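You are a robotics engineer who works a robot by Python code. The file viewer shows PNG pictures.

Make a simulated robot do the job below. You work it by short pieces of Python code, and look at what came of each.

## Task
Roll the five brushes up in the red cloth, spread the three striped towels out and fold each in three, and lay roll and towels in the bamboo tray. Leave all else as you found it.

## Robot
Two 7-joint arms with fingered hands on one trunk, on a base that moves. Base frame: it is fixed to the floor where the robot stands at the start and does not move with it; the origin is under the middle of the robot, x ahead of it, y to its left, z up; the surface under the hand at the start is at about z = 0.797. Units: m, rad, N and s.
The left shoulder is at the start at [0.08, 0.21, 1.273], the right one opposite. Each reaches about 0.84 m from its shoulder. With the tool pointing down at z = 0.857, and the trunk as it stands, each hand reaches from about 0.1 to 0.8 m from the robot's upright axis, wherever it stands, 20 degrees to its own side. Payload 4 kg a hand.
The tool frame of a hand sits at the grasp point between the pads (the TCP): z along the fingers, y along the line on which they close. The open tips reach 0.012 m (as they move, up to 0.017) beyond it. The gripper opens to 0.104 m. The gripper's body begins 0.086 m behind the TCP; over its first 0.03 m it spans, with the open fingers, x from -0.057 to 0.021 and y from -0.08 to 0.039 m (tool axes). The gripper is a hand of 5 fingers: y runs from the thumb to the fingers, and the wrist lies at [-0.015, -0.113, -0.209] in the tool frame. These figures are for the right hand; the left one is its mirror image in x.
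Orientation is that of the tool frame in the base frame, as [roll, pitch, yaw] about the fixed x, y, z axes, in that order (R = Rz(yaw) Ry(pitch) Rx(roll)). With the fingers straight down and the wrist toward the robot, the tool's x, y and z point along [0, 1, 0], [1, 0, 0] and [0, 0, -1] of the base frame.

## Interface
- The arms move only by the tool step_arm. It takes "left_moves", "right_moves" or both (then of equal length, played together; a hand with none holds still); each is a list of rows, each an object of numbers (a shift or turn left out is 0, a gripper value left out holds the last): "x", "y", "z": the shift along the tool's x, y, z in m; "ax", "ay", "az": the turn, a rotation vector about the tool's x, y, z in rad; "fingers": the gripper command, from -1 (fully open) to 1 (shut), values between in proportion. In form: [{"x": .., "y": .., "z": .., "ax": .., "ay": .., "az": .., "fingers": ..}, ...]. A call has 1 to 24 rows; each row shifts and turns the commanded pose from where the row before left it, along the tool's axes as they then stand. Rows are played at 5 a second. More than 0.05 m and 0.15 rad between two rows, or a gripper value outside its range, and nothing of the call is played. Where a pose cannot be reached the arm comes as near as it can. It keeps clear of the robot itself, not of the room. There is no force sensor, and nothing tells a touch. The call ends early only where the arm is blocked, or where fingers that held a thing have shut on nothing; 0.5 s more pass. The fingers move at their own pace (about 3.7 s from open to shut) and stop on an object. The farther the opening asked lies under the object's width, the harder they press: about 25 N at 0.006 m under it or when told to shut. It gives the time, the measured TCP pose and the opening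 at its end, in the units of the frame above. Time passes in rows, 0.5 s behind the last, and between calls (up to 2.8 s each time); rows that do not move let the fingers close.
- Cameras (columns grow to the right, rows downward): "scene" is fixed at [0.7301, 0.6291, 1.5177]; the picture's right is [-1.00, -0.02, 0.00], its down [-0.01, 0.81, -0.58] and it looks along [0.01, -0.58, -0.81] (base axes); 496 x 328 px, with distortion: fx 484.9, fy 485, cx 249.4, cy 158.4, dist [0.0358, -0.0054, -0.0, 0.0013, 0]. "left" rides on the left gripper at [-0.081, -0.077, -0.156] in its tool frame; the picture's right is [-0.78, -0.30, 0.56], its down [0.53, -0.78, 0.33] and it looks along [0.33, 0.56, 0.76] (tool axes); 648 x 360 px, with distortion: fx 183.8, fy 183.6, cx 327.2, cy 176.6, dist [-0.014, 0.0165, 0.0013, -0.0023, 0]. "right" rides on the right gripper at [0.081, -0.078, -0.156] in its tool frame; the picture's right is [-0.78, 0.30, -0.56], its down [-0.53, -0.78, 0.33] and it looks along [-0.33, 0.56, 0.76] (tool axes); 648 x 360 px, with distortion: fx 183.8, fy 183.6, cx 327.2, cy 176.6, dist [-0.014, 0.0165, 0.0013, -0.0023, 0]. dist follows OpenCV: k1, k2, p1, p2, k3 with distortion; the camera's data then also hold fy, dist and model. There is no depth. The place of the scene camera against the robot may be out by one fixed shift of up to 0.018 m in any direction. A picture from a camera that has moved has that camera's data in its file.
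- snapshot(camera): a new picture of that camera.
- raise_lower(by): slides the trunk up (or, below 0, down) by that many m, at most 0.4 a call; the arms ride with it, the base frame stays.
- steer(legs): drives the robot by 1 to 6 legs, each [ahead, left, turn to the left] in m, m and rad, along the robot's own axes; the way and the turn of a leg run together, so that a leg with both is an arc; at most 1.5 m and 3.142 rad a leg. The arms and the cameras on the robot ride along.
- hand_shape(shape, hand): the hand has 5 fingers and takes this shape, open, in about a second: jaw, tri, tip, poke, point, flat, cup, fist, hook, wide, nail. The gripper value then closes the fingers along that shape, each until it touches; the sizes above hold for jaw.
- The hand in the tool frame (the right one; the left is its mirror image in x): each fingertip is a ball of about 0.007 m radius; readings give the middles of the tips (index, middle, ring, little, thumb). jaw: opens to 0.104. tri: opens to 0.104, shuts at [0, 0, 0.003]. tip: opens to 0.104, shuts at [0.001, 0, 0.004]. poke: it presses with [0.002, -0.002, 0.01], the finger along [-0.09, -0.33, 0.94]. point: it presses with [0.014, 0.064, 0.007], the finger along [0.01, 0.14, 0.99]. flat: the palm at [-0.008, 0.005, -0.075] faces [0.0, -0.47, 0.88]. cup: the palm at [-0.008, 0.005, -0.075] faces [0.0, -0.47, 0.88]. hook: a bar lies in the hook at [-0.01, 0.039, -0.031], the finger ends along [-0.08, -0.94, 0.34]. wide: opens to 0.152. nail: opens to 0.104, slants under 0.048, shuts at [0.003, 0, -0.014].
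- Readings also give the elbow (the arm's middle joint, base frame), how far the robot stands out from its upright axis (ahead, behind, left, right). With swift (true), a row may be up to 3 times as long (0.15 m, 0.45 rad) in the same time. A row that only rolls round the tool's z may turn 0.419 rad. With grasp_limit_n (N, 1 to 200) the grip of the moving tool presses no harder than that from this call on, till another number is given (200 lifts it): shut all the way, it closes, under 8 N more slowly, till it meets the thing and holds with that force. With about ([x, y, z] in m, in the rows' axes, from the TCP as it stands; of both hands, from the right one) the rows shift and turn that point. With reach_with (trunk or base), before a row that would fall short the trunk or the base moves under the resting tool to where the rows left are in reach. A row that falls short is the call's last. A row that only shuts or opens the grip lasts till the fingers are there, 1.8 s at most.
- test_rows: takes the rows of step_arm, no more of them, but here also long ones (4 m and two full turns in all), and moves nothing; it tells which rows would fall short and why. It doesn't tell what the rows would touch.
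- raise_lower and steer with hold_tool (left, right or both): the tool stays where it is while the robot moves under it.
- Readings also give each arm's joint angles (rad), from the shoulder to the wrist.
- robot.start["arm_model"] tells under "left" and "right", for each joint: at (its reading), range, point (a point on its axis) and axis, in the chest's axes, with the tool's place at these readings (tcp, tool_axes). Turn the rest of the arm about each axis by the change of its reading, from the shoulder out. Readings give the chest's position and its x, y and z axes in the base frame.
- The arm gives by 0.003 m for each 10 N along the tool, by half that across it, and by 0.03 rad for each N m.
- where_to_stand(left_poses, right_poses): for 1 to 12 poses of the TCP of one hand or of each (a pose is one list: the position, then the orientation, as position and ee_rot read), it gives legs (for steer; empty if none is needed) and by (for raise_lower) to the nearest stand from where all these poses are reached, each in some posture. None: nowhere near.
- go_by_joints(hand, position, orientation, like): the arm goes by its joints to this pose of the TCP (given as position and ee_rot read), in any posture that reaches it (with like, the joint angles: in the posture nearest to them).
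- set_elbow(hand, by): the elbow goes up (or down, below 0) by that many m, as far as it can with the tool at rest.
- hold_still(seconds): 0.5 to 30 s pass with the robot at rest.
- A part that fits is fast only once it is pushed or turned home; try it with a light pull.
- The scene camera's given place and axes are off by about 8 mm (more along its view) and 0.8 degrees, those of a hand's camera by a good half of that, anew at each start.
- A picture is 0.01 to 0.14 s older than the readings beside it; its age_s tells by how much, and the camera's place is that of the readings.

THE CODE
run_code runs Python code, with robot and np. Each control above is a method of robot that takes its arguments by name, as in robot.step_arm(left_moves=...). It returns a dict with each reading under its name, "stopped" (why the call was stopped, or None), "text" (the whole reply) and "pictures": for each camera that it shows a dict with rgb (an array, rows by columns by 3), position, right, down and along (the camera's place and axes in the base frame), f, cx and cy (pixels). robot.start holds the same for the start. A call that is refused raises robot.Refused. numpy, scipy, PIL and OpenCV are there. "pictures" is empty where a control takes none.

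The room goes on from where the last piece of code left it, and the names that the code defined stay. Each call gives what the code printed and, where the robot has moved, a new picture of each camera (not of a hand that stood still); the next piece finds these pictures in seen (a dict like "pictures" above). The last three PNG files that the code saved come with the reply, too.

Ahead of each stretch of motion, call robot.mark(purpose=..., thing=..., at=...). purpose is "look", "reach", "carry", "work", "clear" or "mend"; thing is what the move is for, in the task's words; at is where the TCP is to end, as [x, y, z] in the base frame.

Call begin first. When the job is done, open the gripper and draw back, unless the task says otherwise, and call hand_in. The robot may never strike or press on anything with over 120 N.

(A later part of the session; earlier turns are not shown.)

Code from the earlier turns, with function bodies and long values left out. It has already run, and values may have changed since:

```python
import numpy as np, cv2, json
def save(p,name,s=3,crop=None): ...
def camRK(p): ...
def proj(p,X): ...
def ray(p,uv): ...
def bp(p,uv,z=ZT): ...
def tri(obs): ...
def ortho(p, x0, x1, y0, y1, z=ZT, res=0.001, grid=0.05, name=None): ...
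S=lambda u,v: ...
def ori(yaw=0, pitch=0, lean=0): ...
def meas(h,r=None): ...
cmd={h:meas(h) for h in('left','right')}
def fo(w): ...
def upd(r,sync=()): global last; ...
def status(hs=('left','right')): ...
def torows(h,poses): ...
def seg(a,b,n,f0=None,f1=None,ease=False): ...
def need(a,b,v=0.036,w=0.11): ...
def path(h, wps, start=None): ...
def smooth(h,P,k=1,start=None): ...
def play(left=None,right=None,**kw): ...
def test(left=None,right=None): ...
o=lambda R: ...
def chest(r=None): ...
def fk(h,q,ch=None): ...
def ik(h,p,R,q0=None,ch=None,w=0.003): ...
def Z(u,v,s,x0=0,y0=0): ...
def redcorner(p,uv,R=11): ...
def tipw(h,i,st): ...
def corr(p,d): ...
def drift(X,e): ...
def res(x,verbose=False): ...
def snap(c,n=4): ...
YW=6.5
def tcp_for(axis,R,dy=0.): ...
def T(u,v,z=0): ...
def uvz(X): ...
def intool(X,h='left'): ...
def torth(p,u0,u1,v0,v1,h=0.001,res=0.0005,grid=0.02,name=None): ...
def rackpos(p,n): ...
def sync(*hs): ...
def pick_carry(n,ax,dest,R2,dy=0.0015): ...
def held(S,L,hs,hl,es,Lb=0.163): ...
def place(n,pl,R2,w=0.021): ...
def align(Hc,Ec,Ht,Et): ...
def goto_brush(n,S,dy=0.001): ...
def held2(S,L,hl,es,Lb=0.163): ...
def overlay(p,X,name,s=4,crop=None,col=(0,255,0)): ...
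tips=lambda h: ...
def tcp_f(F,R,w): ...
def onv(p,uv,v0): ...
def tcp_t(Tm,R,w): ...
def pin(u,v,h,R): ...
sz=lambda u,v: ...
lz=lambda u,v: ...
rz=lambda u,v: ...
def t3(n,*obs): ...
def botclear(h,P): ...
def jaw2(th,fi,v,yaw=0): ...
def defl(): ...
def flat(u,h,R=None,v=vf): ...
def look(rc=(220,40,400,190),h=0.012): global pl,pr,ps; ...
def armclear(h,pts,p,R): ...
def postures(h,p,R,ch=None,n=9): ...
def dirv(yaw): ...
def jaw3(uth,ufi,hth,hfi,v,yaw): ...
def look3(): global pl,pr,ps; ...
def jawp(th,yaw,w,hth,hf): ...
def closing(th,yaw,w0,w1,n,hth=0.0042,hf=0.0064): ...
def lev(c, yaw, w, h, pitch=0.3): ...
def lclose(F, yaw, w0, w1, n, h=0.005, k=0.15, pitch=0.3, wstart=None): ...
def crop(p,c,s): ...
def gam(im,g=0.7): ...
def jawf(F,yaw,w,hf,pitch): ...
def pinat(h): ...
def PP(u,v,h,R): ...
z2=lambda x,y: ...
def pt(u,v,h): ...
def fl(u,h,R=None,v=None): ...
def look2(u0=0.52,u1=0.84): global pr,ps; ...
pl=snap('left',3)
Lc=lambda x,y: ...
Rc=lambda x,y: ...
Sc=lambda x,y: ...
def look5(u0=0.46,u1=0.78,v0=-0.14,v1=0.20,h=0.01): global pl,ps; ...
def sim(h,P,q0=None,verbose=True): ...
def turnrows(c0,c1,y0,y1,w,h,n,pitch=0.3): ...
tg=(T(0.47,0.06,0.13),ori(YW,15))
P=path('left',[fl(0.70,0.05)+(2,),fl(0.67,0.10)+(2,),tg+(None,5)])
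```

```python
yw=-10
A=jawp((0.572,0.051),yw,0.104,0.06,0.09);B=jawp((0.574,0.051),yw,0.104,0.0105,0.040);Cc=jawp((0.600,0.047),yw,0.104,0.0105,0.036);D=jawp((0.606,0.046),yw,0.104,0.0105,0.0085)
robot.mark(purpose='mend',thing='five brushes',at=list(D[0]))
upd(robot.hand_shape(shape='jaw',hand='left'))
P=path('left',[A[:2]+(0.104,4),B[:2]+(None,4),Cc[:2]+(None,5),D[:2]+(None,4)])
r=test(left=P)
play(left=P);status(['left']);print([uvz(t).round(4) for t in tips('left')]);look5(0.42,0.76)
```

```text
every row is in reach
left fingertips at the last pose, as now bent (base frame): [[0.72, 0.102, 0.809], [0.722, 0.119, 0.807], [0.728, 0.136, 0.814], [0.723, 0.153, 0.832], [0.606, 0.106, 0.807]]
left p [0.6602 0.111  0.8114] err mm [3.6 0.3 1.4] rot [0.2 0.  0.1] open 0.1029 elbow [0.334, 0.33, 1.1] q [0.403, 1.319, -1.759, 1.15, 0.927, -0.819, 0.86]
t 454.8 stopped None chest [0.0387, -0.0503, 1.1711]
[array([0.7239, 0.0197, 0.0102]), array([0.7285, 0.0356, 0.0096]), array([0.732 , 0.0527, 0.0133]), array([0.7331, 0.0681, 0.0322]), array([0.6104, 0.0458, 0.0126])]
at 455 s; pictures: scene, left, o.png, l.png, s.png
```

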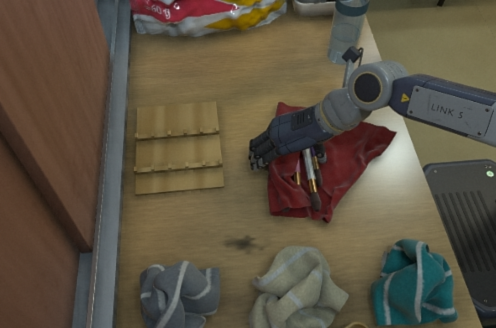

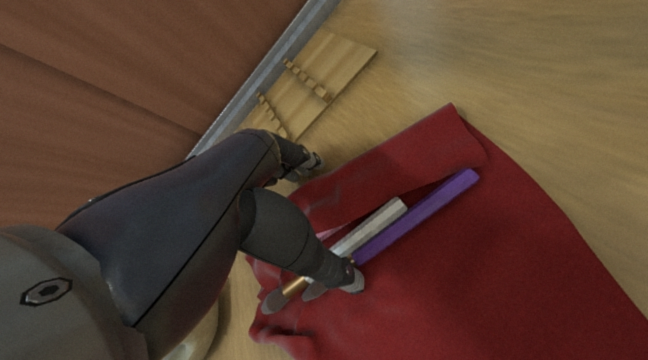

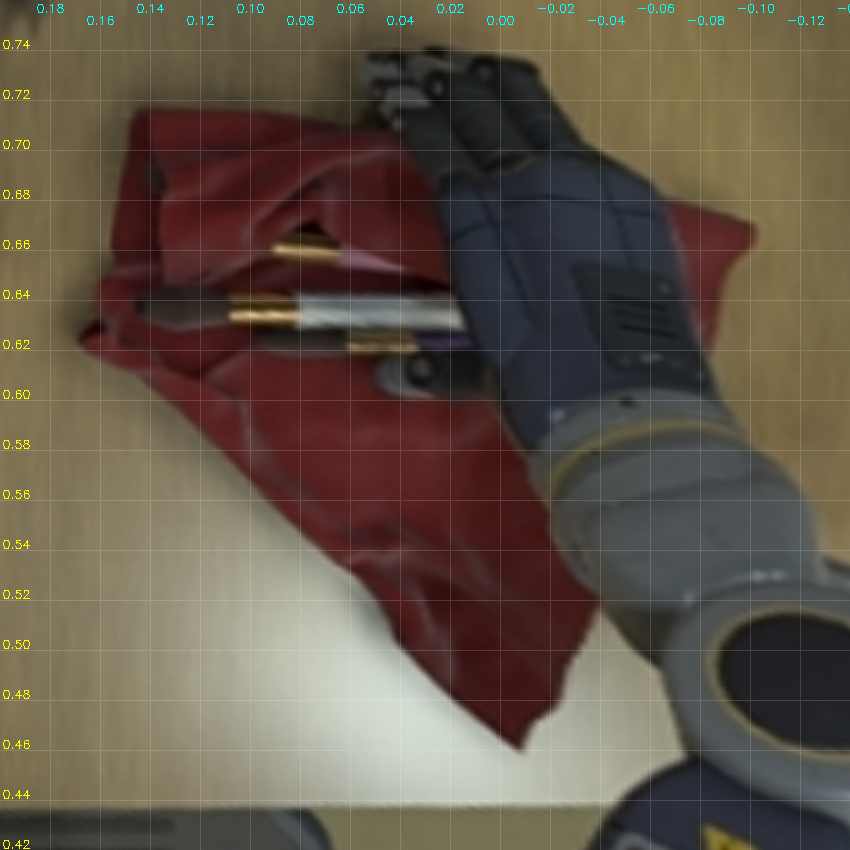

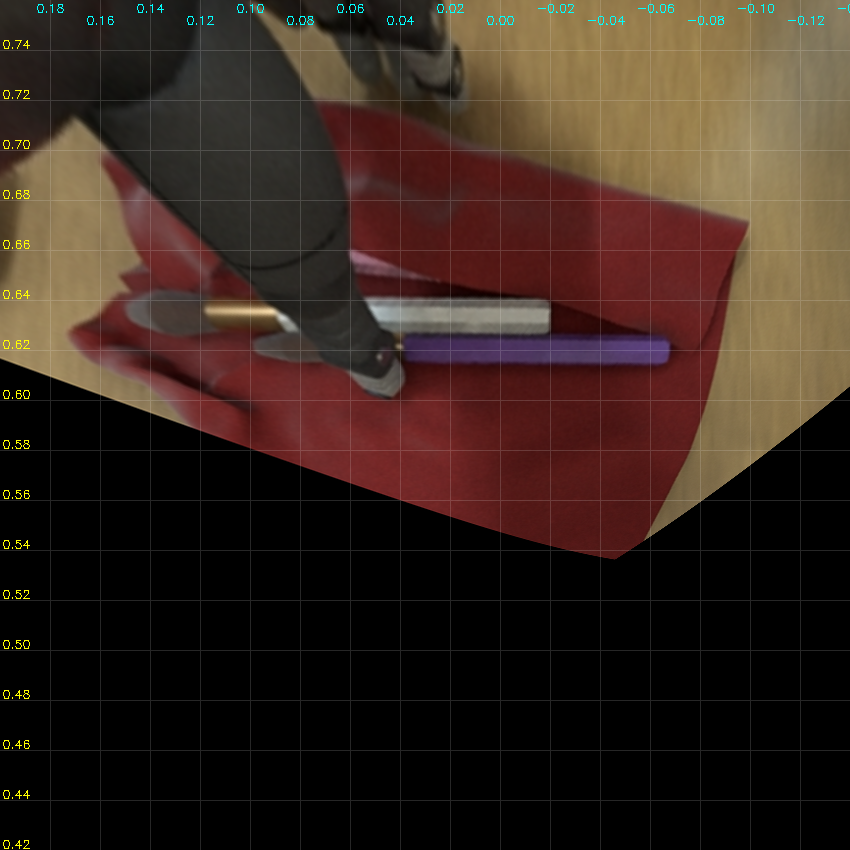

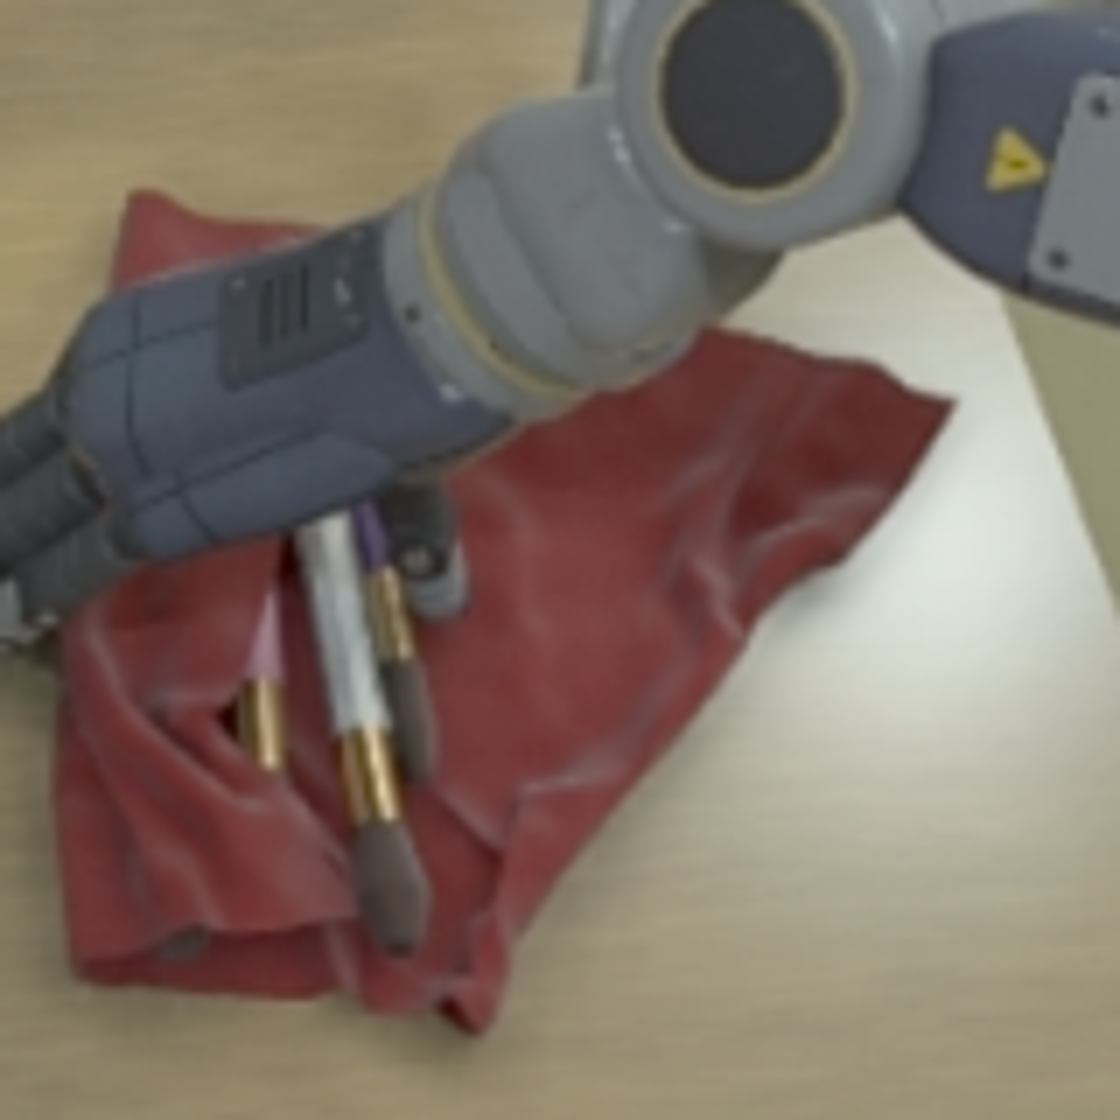

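```python
P=[]
for t in np.linspace(0,1,11)[1:]:
    P.append(jawp((0.606+0.008*t,0.046),-10+7*t,0.104-0.042*t,0.0105,0.0085))
P+=[P[-1]]
robot.mark(purpose='mend',thing='five brushes',at=list(P[-1][0]))
play(left=P,grasp_limit_n=8);status(['left']);print([uvz(t).round(4) for t in tips('left')]);look5(0.50,0.76)
```

```text
left p [0.6467 0.1186 0.8114] err mm [3.1 1.  1.4] rot [ 0.1  0.2 -0.1] open 0.0543 elbow [0.331, 0.334, 1.101] q [0.424, 1.321, -1.775, 1.223, 0.831, -0.911, 1.059]
t 457.9 stopped None chest [0.0386, -0.0503, 1.1707]
[array([0.6913, 0.0367, 0.0088]), array([0.6939, 0.0537, 0.0099]), array([0.6962, 0.0689, 0.0145]), array([0.6949, 0.0851, 0.0261]), array([0.626 , 0.0459, 0.012 ])]
at 459 s; pictures: scene, left, o.png, l.png, s.png
```

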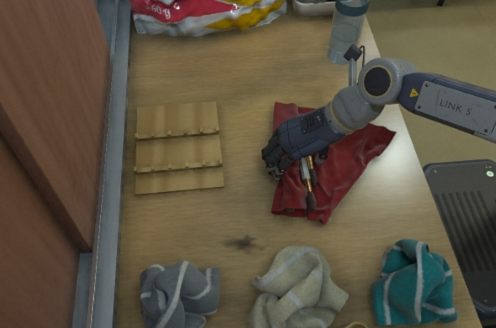

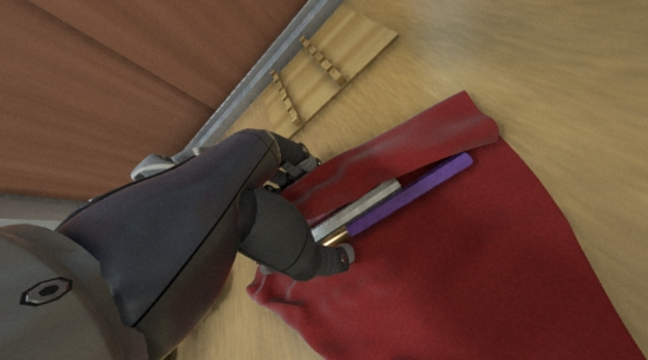

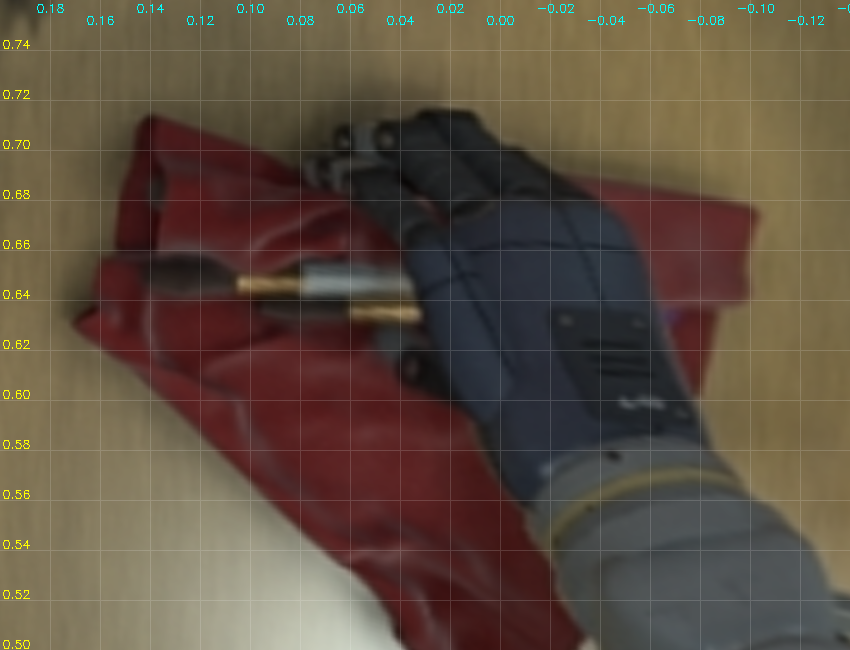

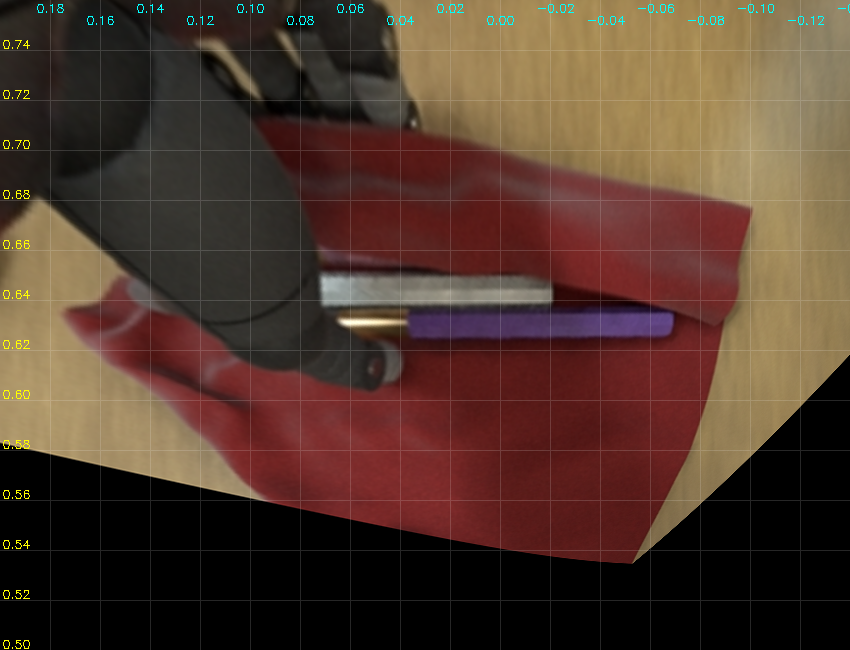

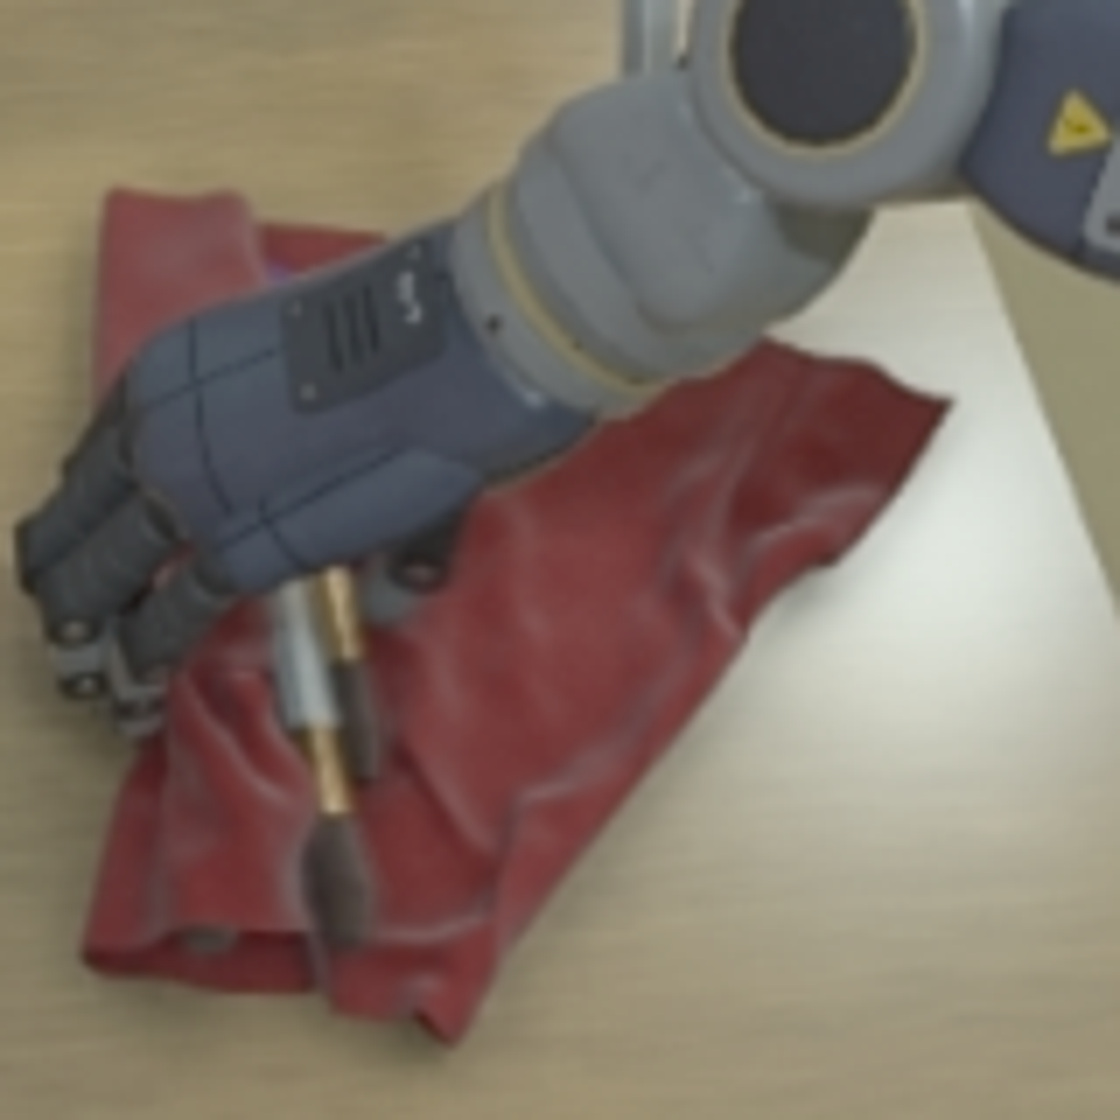

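```python
P=[jawp((0.612,0.046),-3,w,0.0115,0.0095) for w in (0.068,0.074,0.080)]
a=jawp((0.606,0.046),-3,0.082,0.03,0.028);b=jawp((0.59,0.04),-3,0.075,0.055,0.055)
P+=[a,b]
yw=-8
F0=np.array([0.484,-0.013]);F1=np.array([0.434,-0.027])
c=jawf(F0,yw,0.045,0.04,-5);d=jawf(F0,yw,0.045,0.006,-6);e=jawf(F1,yw,0.045,0.006,-3)
P+=path('left',[c[:2]+(0.045,4),d[:2]+(None,4),e[:2]+(None,8)],start=b[:2])
robot.mark(purpose='work',thing='red cloth',at=list(e[0]))
r=test(left=P)
Q=[jawf(F1,yw-12*t,0.045,0.006,-3+52*t) for t in np.linspace(0,1,9)[1:]]
r2=test(left=P[::2]+Q)
if r['text'].startswith('every'):
    play(left=P);status(['left']);print([uvz(t).round(4) for t in tips('left')]);look5(0.38,0.72)
```

```text
every row is in reach
left fingertips at the last pose, as now bent (base frame): [[0.446, 0.017, 0.804], [0.446, 0.034, 0.804], [0.447, 0.05, 0.808], [0.45, 0.066, 0.819], [0.369, 0.025, 0.808]]
every row is in reach
left fingertips at the last pose, as now bent (base frame): [[0.441, 0.017, 0.811], [0.445, 0.033, 0.811], [0.446, 0.049, 0.813], [0.442, 0.067, 0.823], [0.393, 0.034, 0.753]]
left p [0.4092 0.0232 0.8108] err mm [4.  0.1 2.3] rot [-0.4 -0.3  0.1] open 0.0447 elbow [0.319, 0.339, 1.073] q [0.464, 1.216, -1.984, 2.016, 0.452, -1.386, 1.653]
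t 464.1 stopped None chest [0.0381, -0.0505, 1.1699]
[array([ 0.4366, -0.0331,  0.0088]), array([ 0.439 , -0.0168,  0.0088]), array([ 0.4433, -0.0012,  0.0122]), array([0.4472, 0.0139, 0.0242]), array([ 0.3786, -0.0195,  0.0125])]
at 464 s; pictures: scene, left, o.png, l.png, s.png
```

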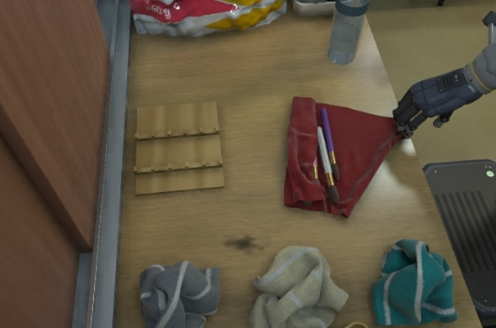

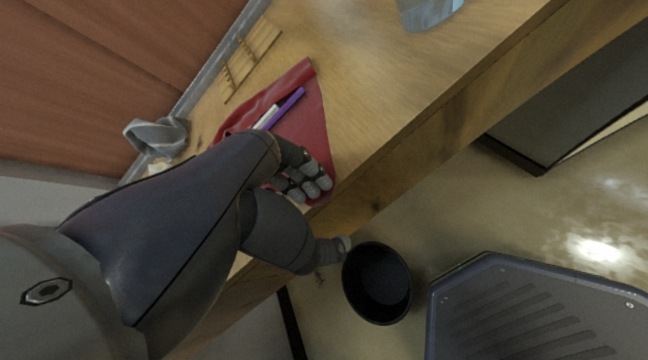

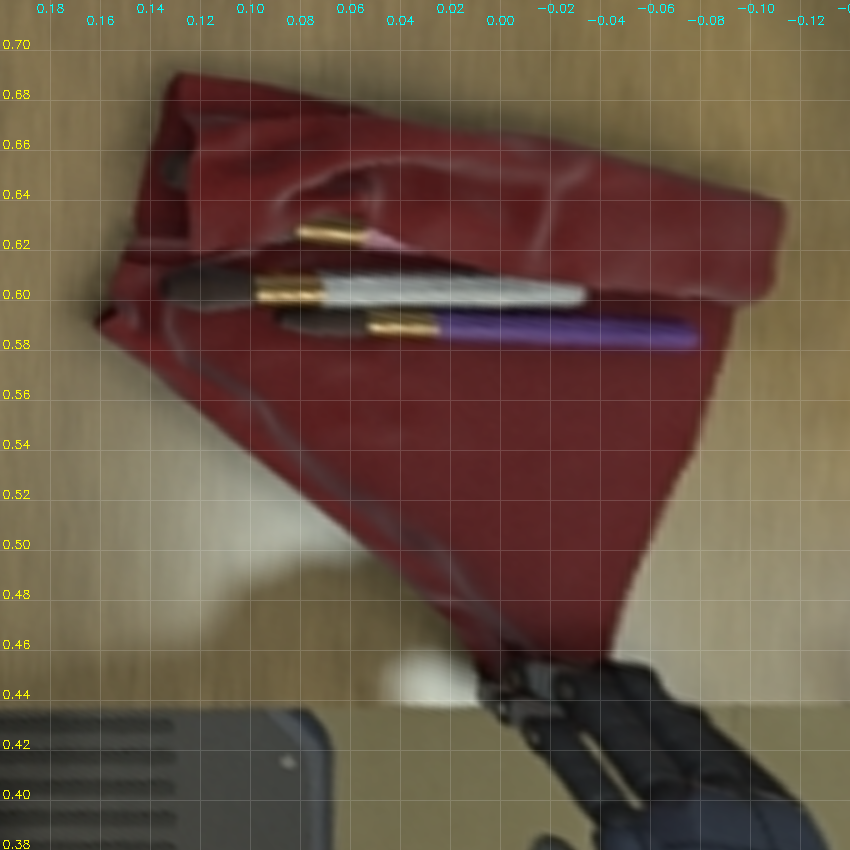

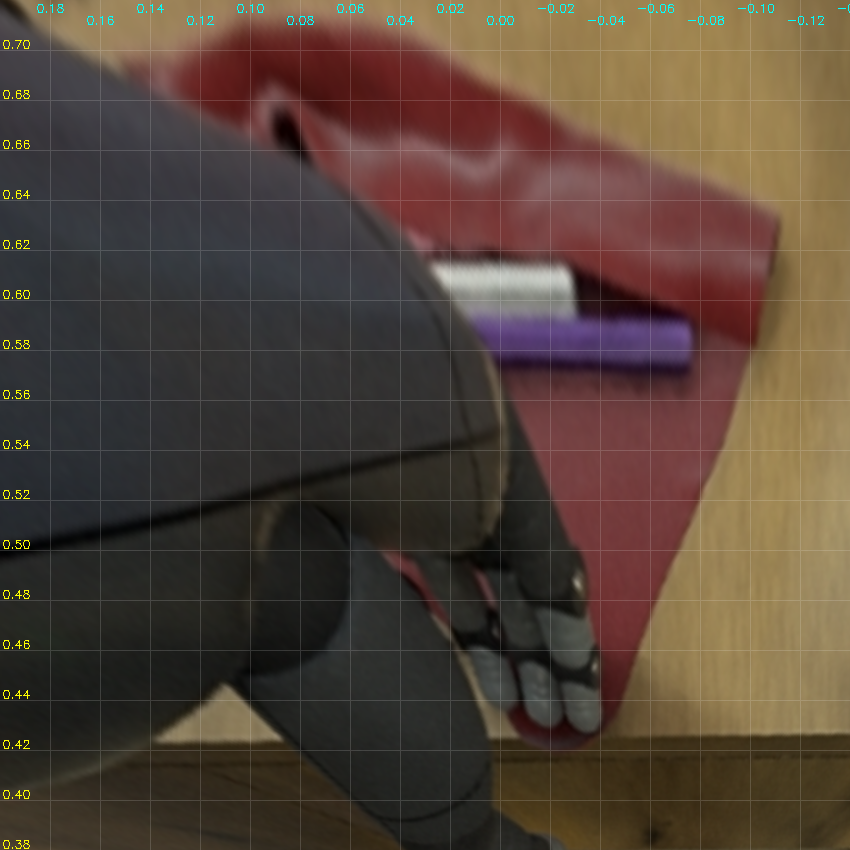

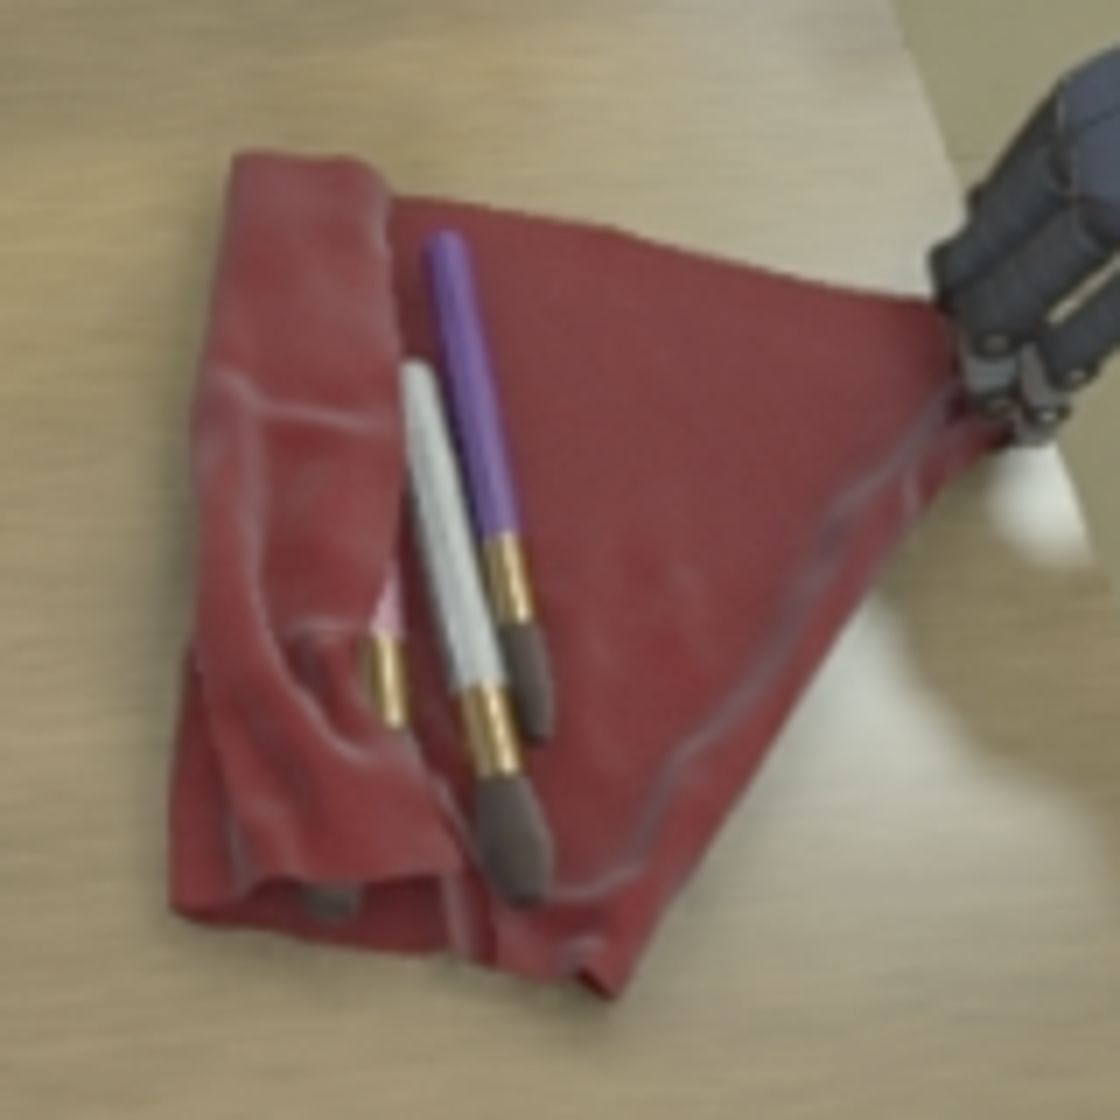

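```python
save(gam(pl['rgb']),'l.png',8,(260,140,390,270));pr=snap('right',4);save(gam(pr['rgb']),'r.png',5,(170,60,380,260))
```

```text
at 464 s; pictures: l.png, r.png
```

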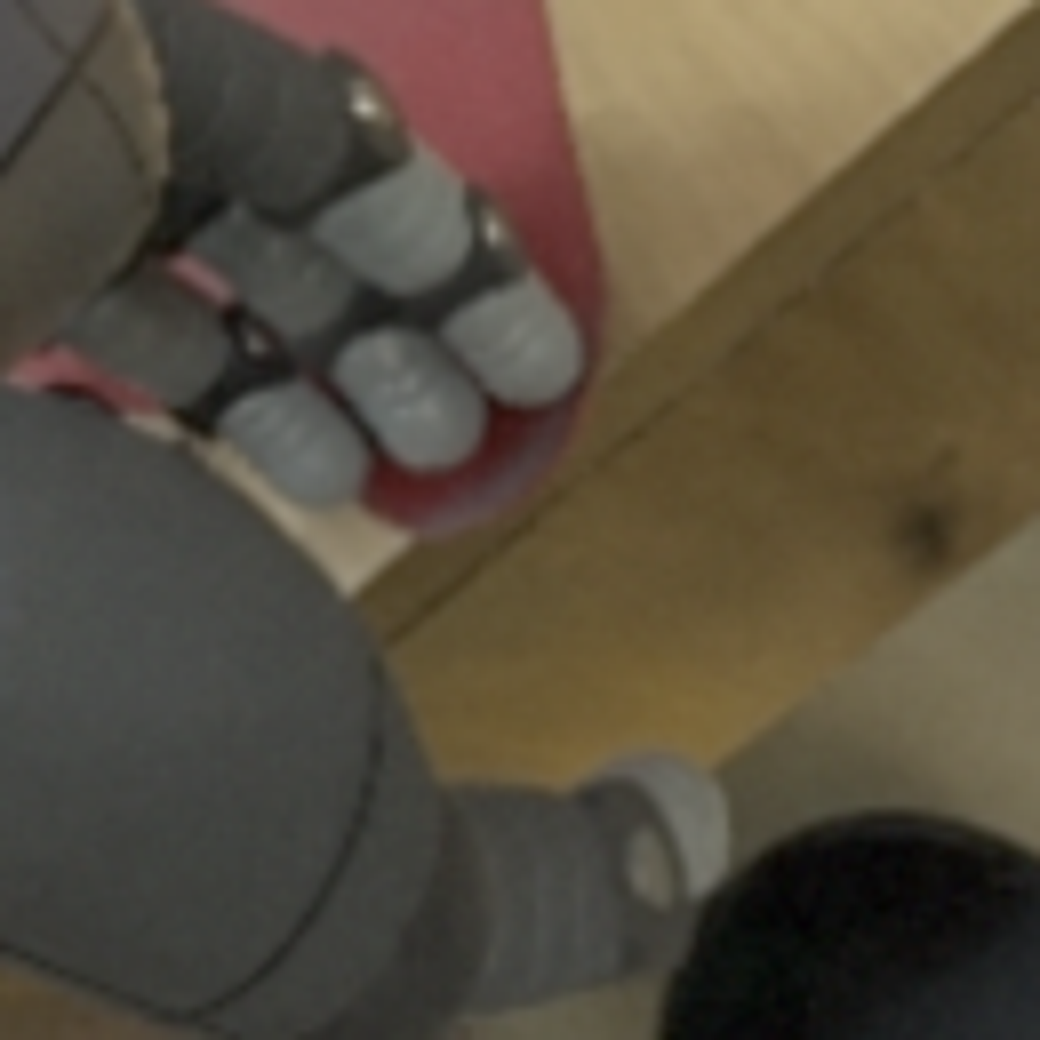

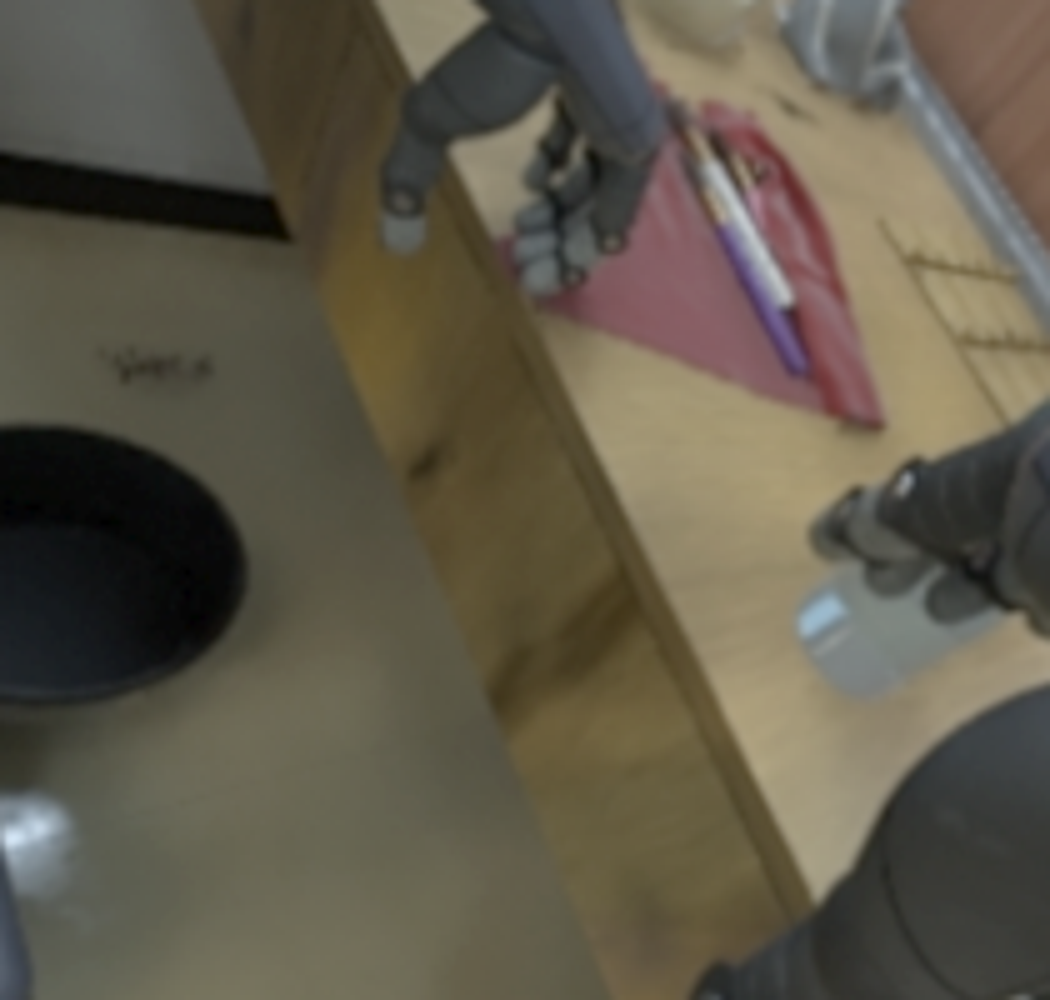

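```python
F2=np.array([0.462,-0.022]);F3=np.array([0.430,-0.03])
P=path('left',[jawf(F1+np.array([0.004,0]),yw,0.045,0.02,-3)[:2]+(None,2),jawf(F2,yw,0.045,0.02,-3)[:2]+(None,2),jawf(F2,yw,0.045,0.006,-2)[:2]+(None,2),jawf(F2*0.4+F3*0.6,yw,0.045,0.006,8)[:2]+(None,4),jawf(F3+np.array([0.002,0]),yw-4,0.045,0.006,22)[:2]+(None,3),jawf(F3+np.array([0.002,0]),yw-10,0.045,0.006,46)[:2]+(None,4)])
robot.mark(purpose='work',thing='red cloth',at=list(P[-1][0]))
r=test(left=P)
if r['text'].startswith('every'):
    play(left=P);status(['left']);print([uvz(t).round(4) for t in tips('left')]);look5(0.38,0.72)
    save(gam(pl['rgb']),'l.png',8,(260,140,390,270));pr=snap('right',4);save(gam(pr['rgb']),'s.png',5,(170,60,380,260))
```

```text
every row is in reach
left fingertips at the last pose, as now bent (base frame): [[0.435, 0.015, 0.804], [0.438, 0.031, 0.804], [0.44, 0.047, 0.808], [0.435, 0.063, 0.817], [0.394, 0.029, 0.761]]
left p [0.4132 0.0248 0.786 ] err mm [3.3 1.1 1.3] rot [ 0.  -0.1  0.1] open 0.0447 elbow [-0.093, 0.13, 0.936] q [0.126, -0.616, -0.391, 1.784, -0.391, 0.239, 0.147]
t 470.5 stopped None chest [0.037, -0.0509, 1.1705]
[array([ 0.433 , -0.0347,  0.0071]), array([ 0.4381, -0.0191,  0.0072]), array([ 0.442 , -0.0034,  0.011 ]), array([0.4393, 0.0137, 0.0203]), array([ 0.3947, -0.0167, -0.035 ])]
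at 471 s; pictures: scene, left, o.png, l.png, s.png
```

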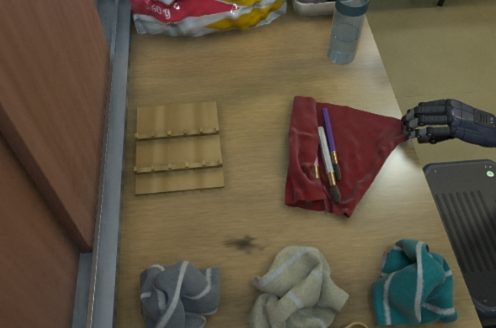

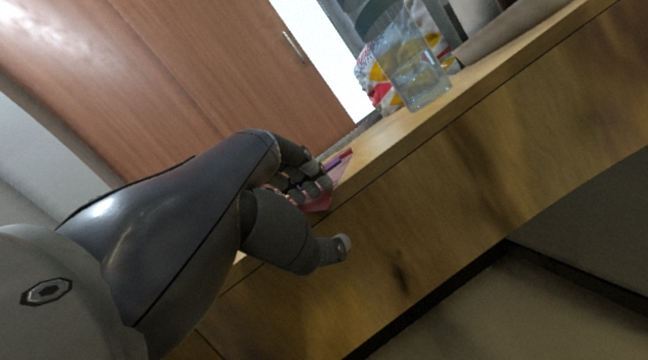

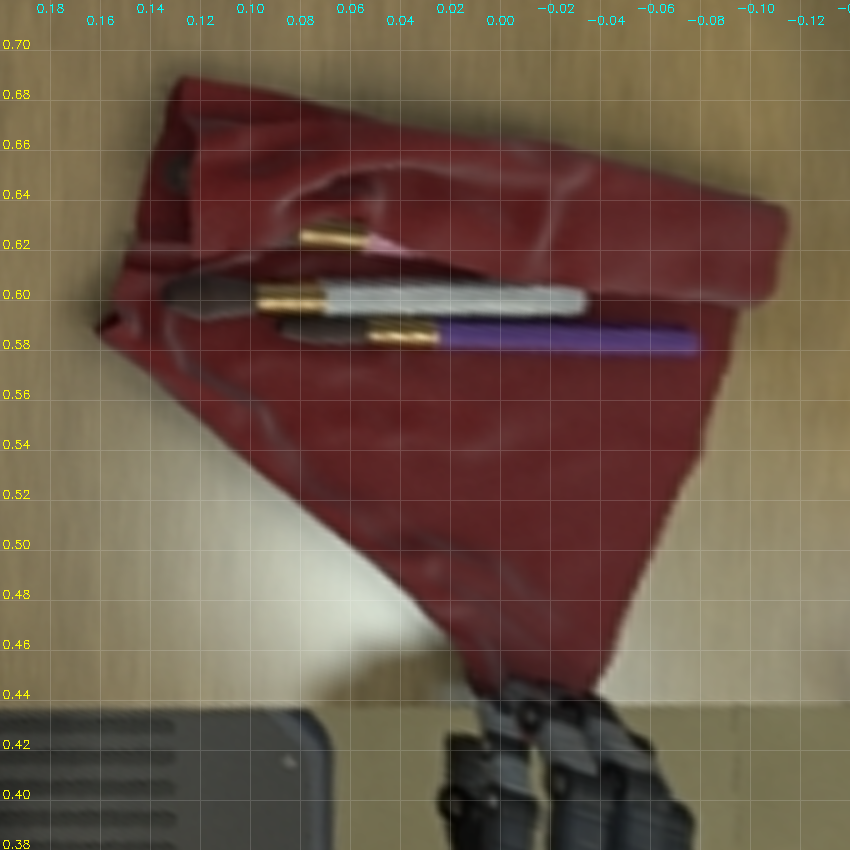

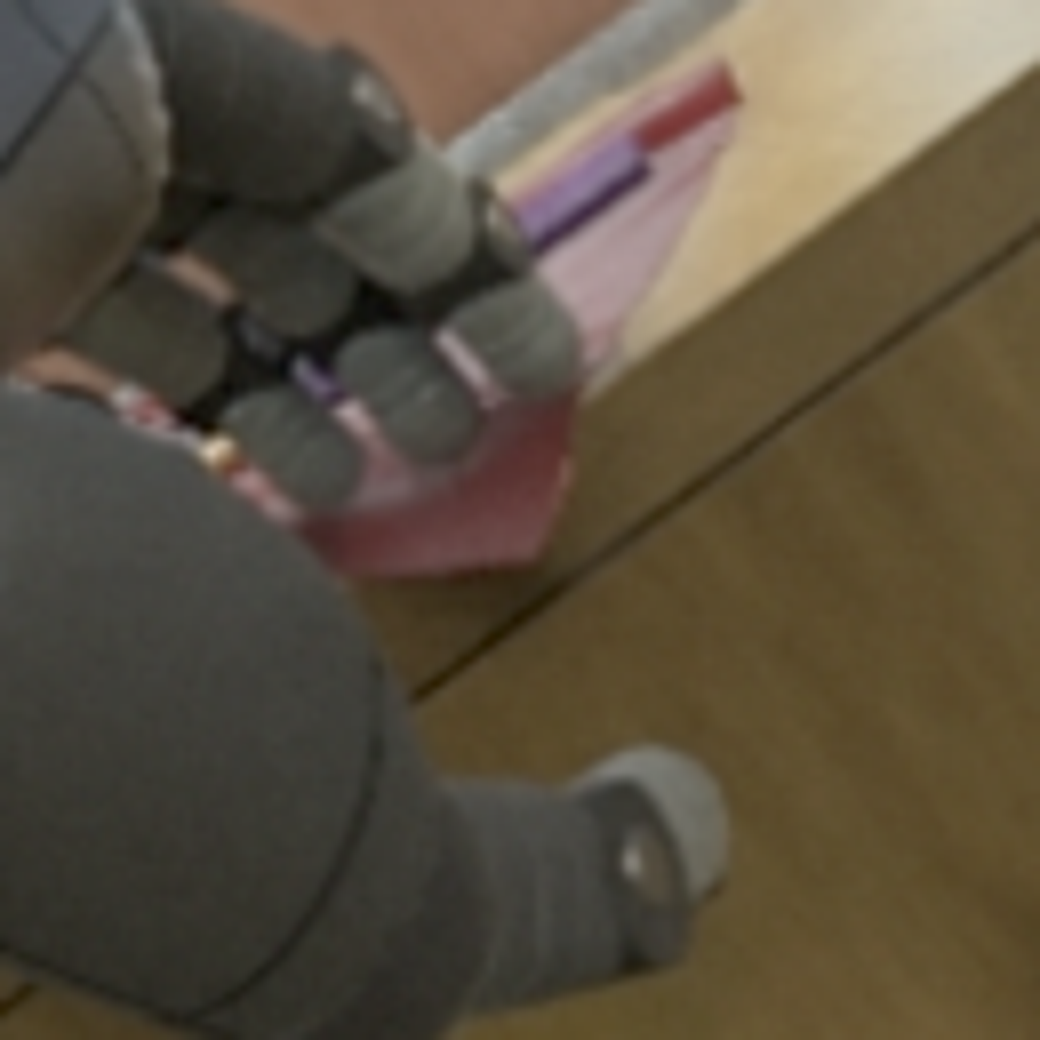

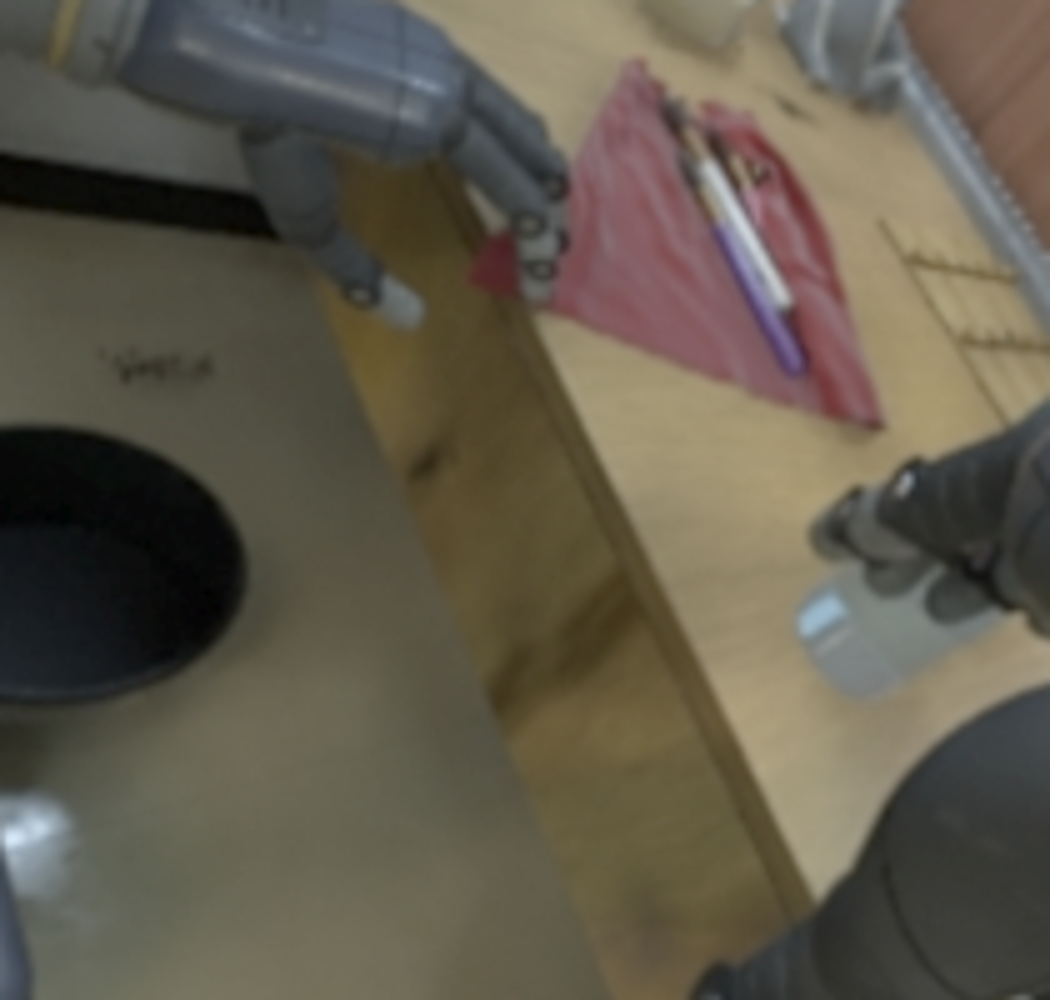

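```python
t3('tip',(pl,(326.2,209.8)),(pr,(263.3,115.6)))
print(uvz(cmd['left'][0]))
```

```text
tip [ 0.4136 -0.0209 -0.0096] [0.0005, 0.0005]
[ 0.4099 -0.0228 -0.0123]
at 471 s; pictures: none, as the robot has not moved
```

```python
yw=-16
Fa=np.array([0.431,-0.029]);Fb=np.array([0.4245,-0.027])
P=[jawf(Fa,-17,0.045,0.006,52),jawf(Fa,yw,0.045,0.006,58)]
P+=[jawf(Fa+(Fb-Fa)*t,yw,0.045-0.043*t,0.006+0.002*t,58) for t in np.linspace(0,1,9)[1:]]
P[-1]=P[-1][:2]+(1.0,);P+=[P[-1]]*3
robot.mark(purpose='reach',thing='red cloth',at=list(P[-1][0]))
r=test(left=P)
if r['text'].startswith('every'):
    play(left=P,grasp_limit_n=15);status(['left']);print([uvz(t).round(4) for t in tips('left')])
    pl=snap('left',3);save(gam(pl['rgb']),'l.png',8,(260,140,390,270));pr=snap('right',4);save(gam(pr['rgb']),'s.png',5,(170,60,380,260))
```

```text
every row is in reach
left fingertips at the last pose, as now bent (base frame): [[0.438, 0.014, 0.824], [0.44, 0.031, 0.824], [0.441, 0.047, 0.828], [0.434, 0.064, 0.835], [0.406, 0.026, 0.774]]
left p [0.4203 0.0233 0.8023] err mm [2.9 0.8 1.8] rot [-0.  -0.1  0. ] open 0.0 elbow [-0.086, 0.109, 0.935] q [0.248, -0.611, -0.44, 1.651, -0.347, 0.557, 0.065]
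t 473.6 stopped None chest [0.0368, -0.051, 1.1705]
[array([ 0.4238, -0.033 ,  0.0056]), array([ 0.4297, -0.0157,  0.0057]), array([0.4277, 0.0014, 0.0047]), array([0.4222, 0.0183, 0.0125]), array([ 0.4195, -0.0245, -0.003 ])]
at 474 s; pictures: scene, left, l.png, s.png
```

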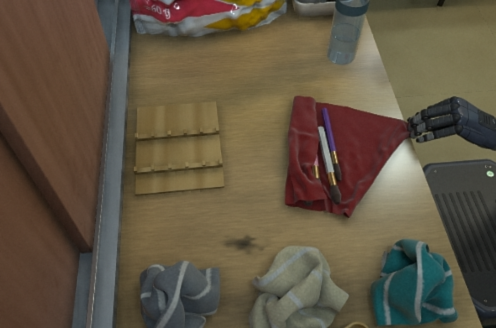

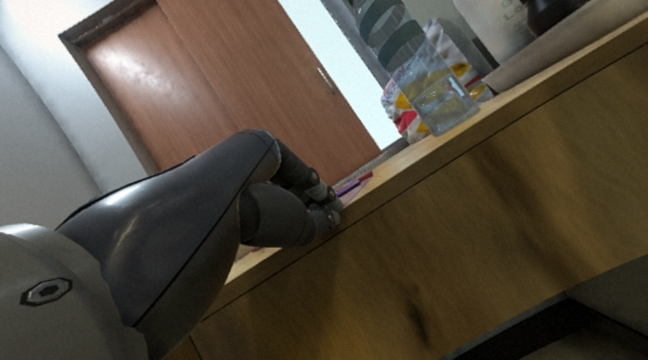

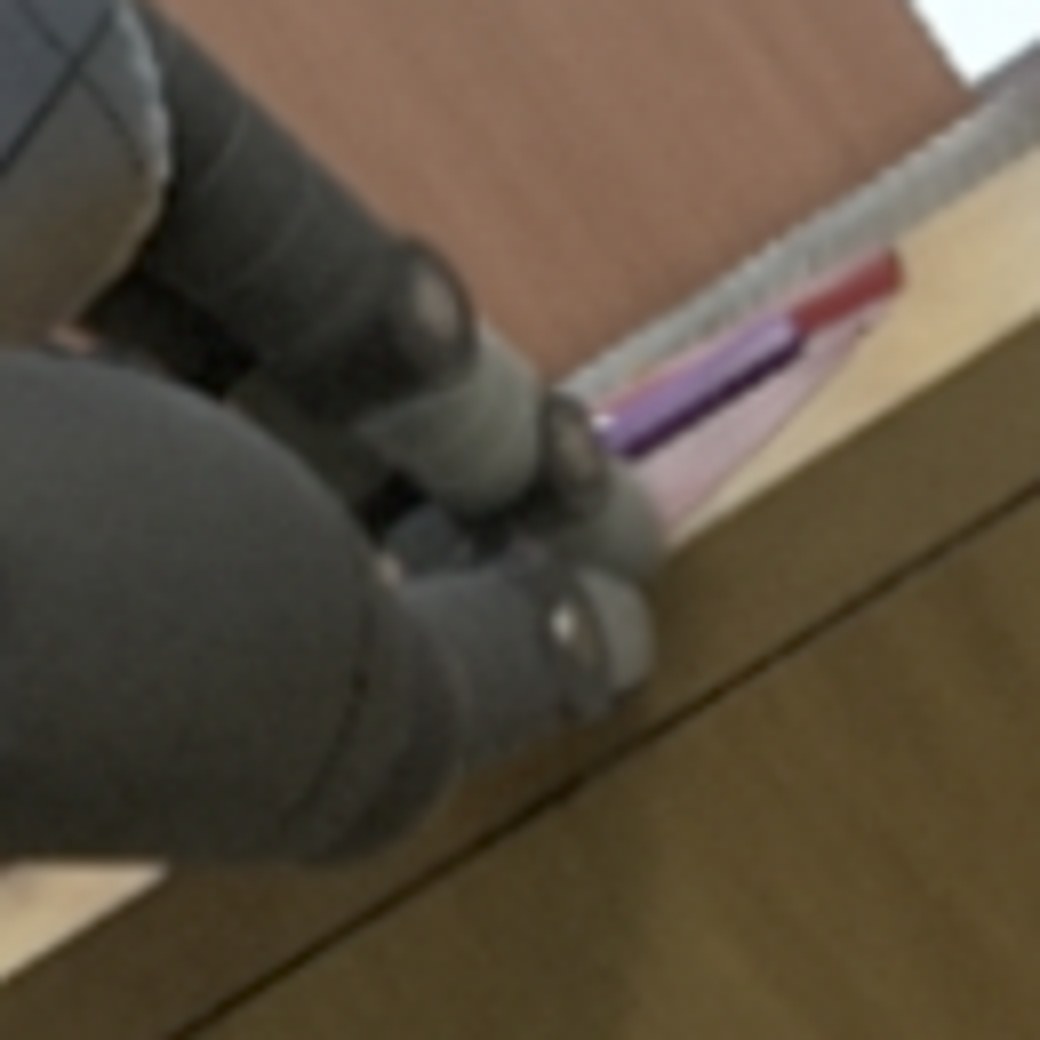

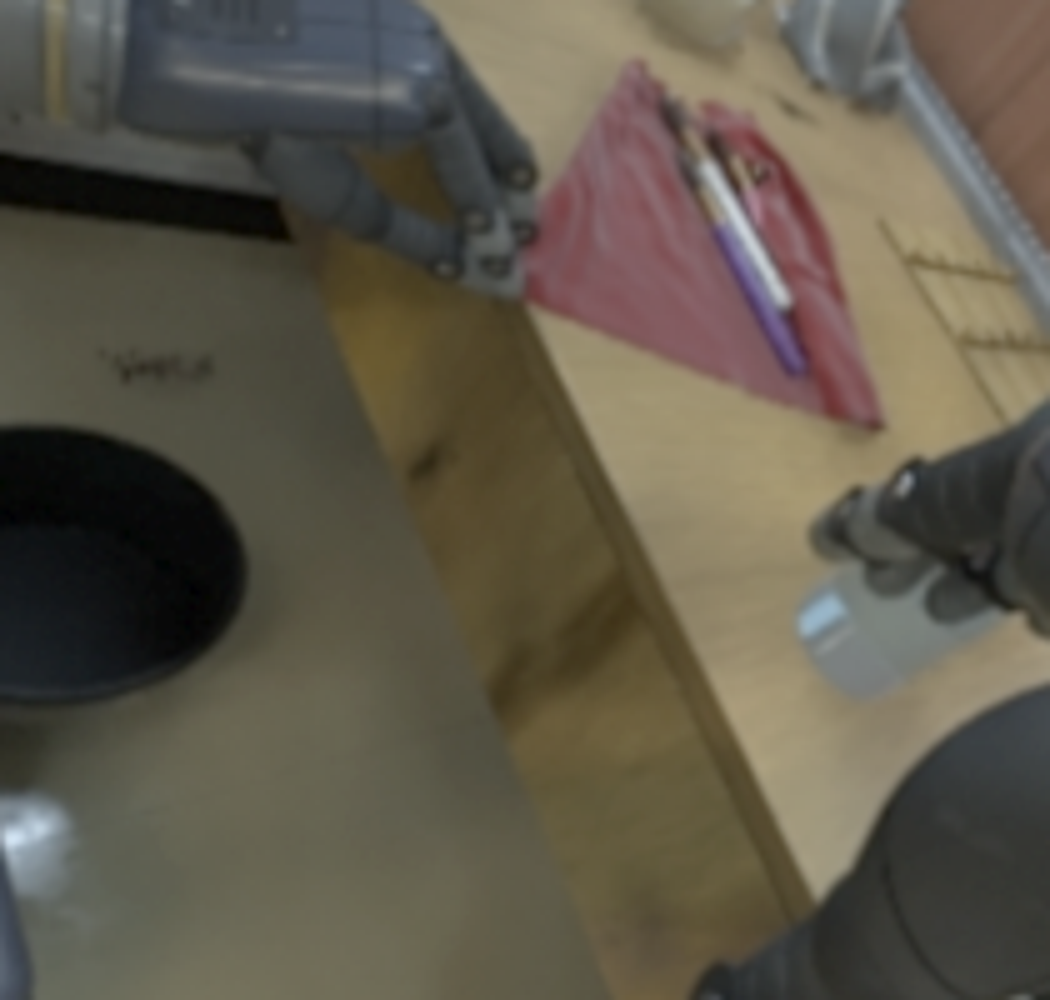

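```python
g=cmd['left'];print(pinat('left'))
R1=ori(YW-16,50)
P=path('left',[PP(0.421,-0.026,0.016,g[1])+(2,),PP(0.43,-0.026,0.035,R1)+(3,)])
robot.mark(purpose='work',thing='red cloth',at=list(P[-1][0]))
play(left=P);status(['left'])
ps=snap('scene',3);pl=snap('left',3);save(gam(pl['rgb']),'l.png',8,(260,140,390,270));pr=snap('right',4);save(gam(pr['rgb']),'s.png',5,(170,60,380,260))
```

```text
[ 0.4197 -0.0256  0.0019]
left p [0.4305 0.0236 0.8352] err mm [2.6 0.4 1.3] rot [ 0.2 -0.1  0.1] open 0.0 elbow [-0.091, 0.117, 0.937] q [0.204, -0.62, -0.482, 1.883, -0.374, 0.188, 0.091]
t 475.9 stopped None chest [0.037, -0.051, 1.1705]
at 476 s; pictures: scene, left, l.png, s.png
```

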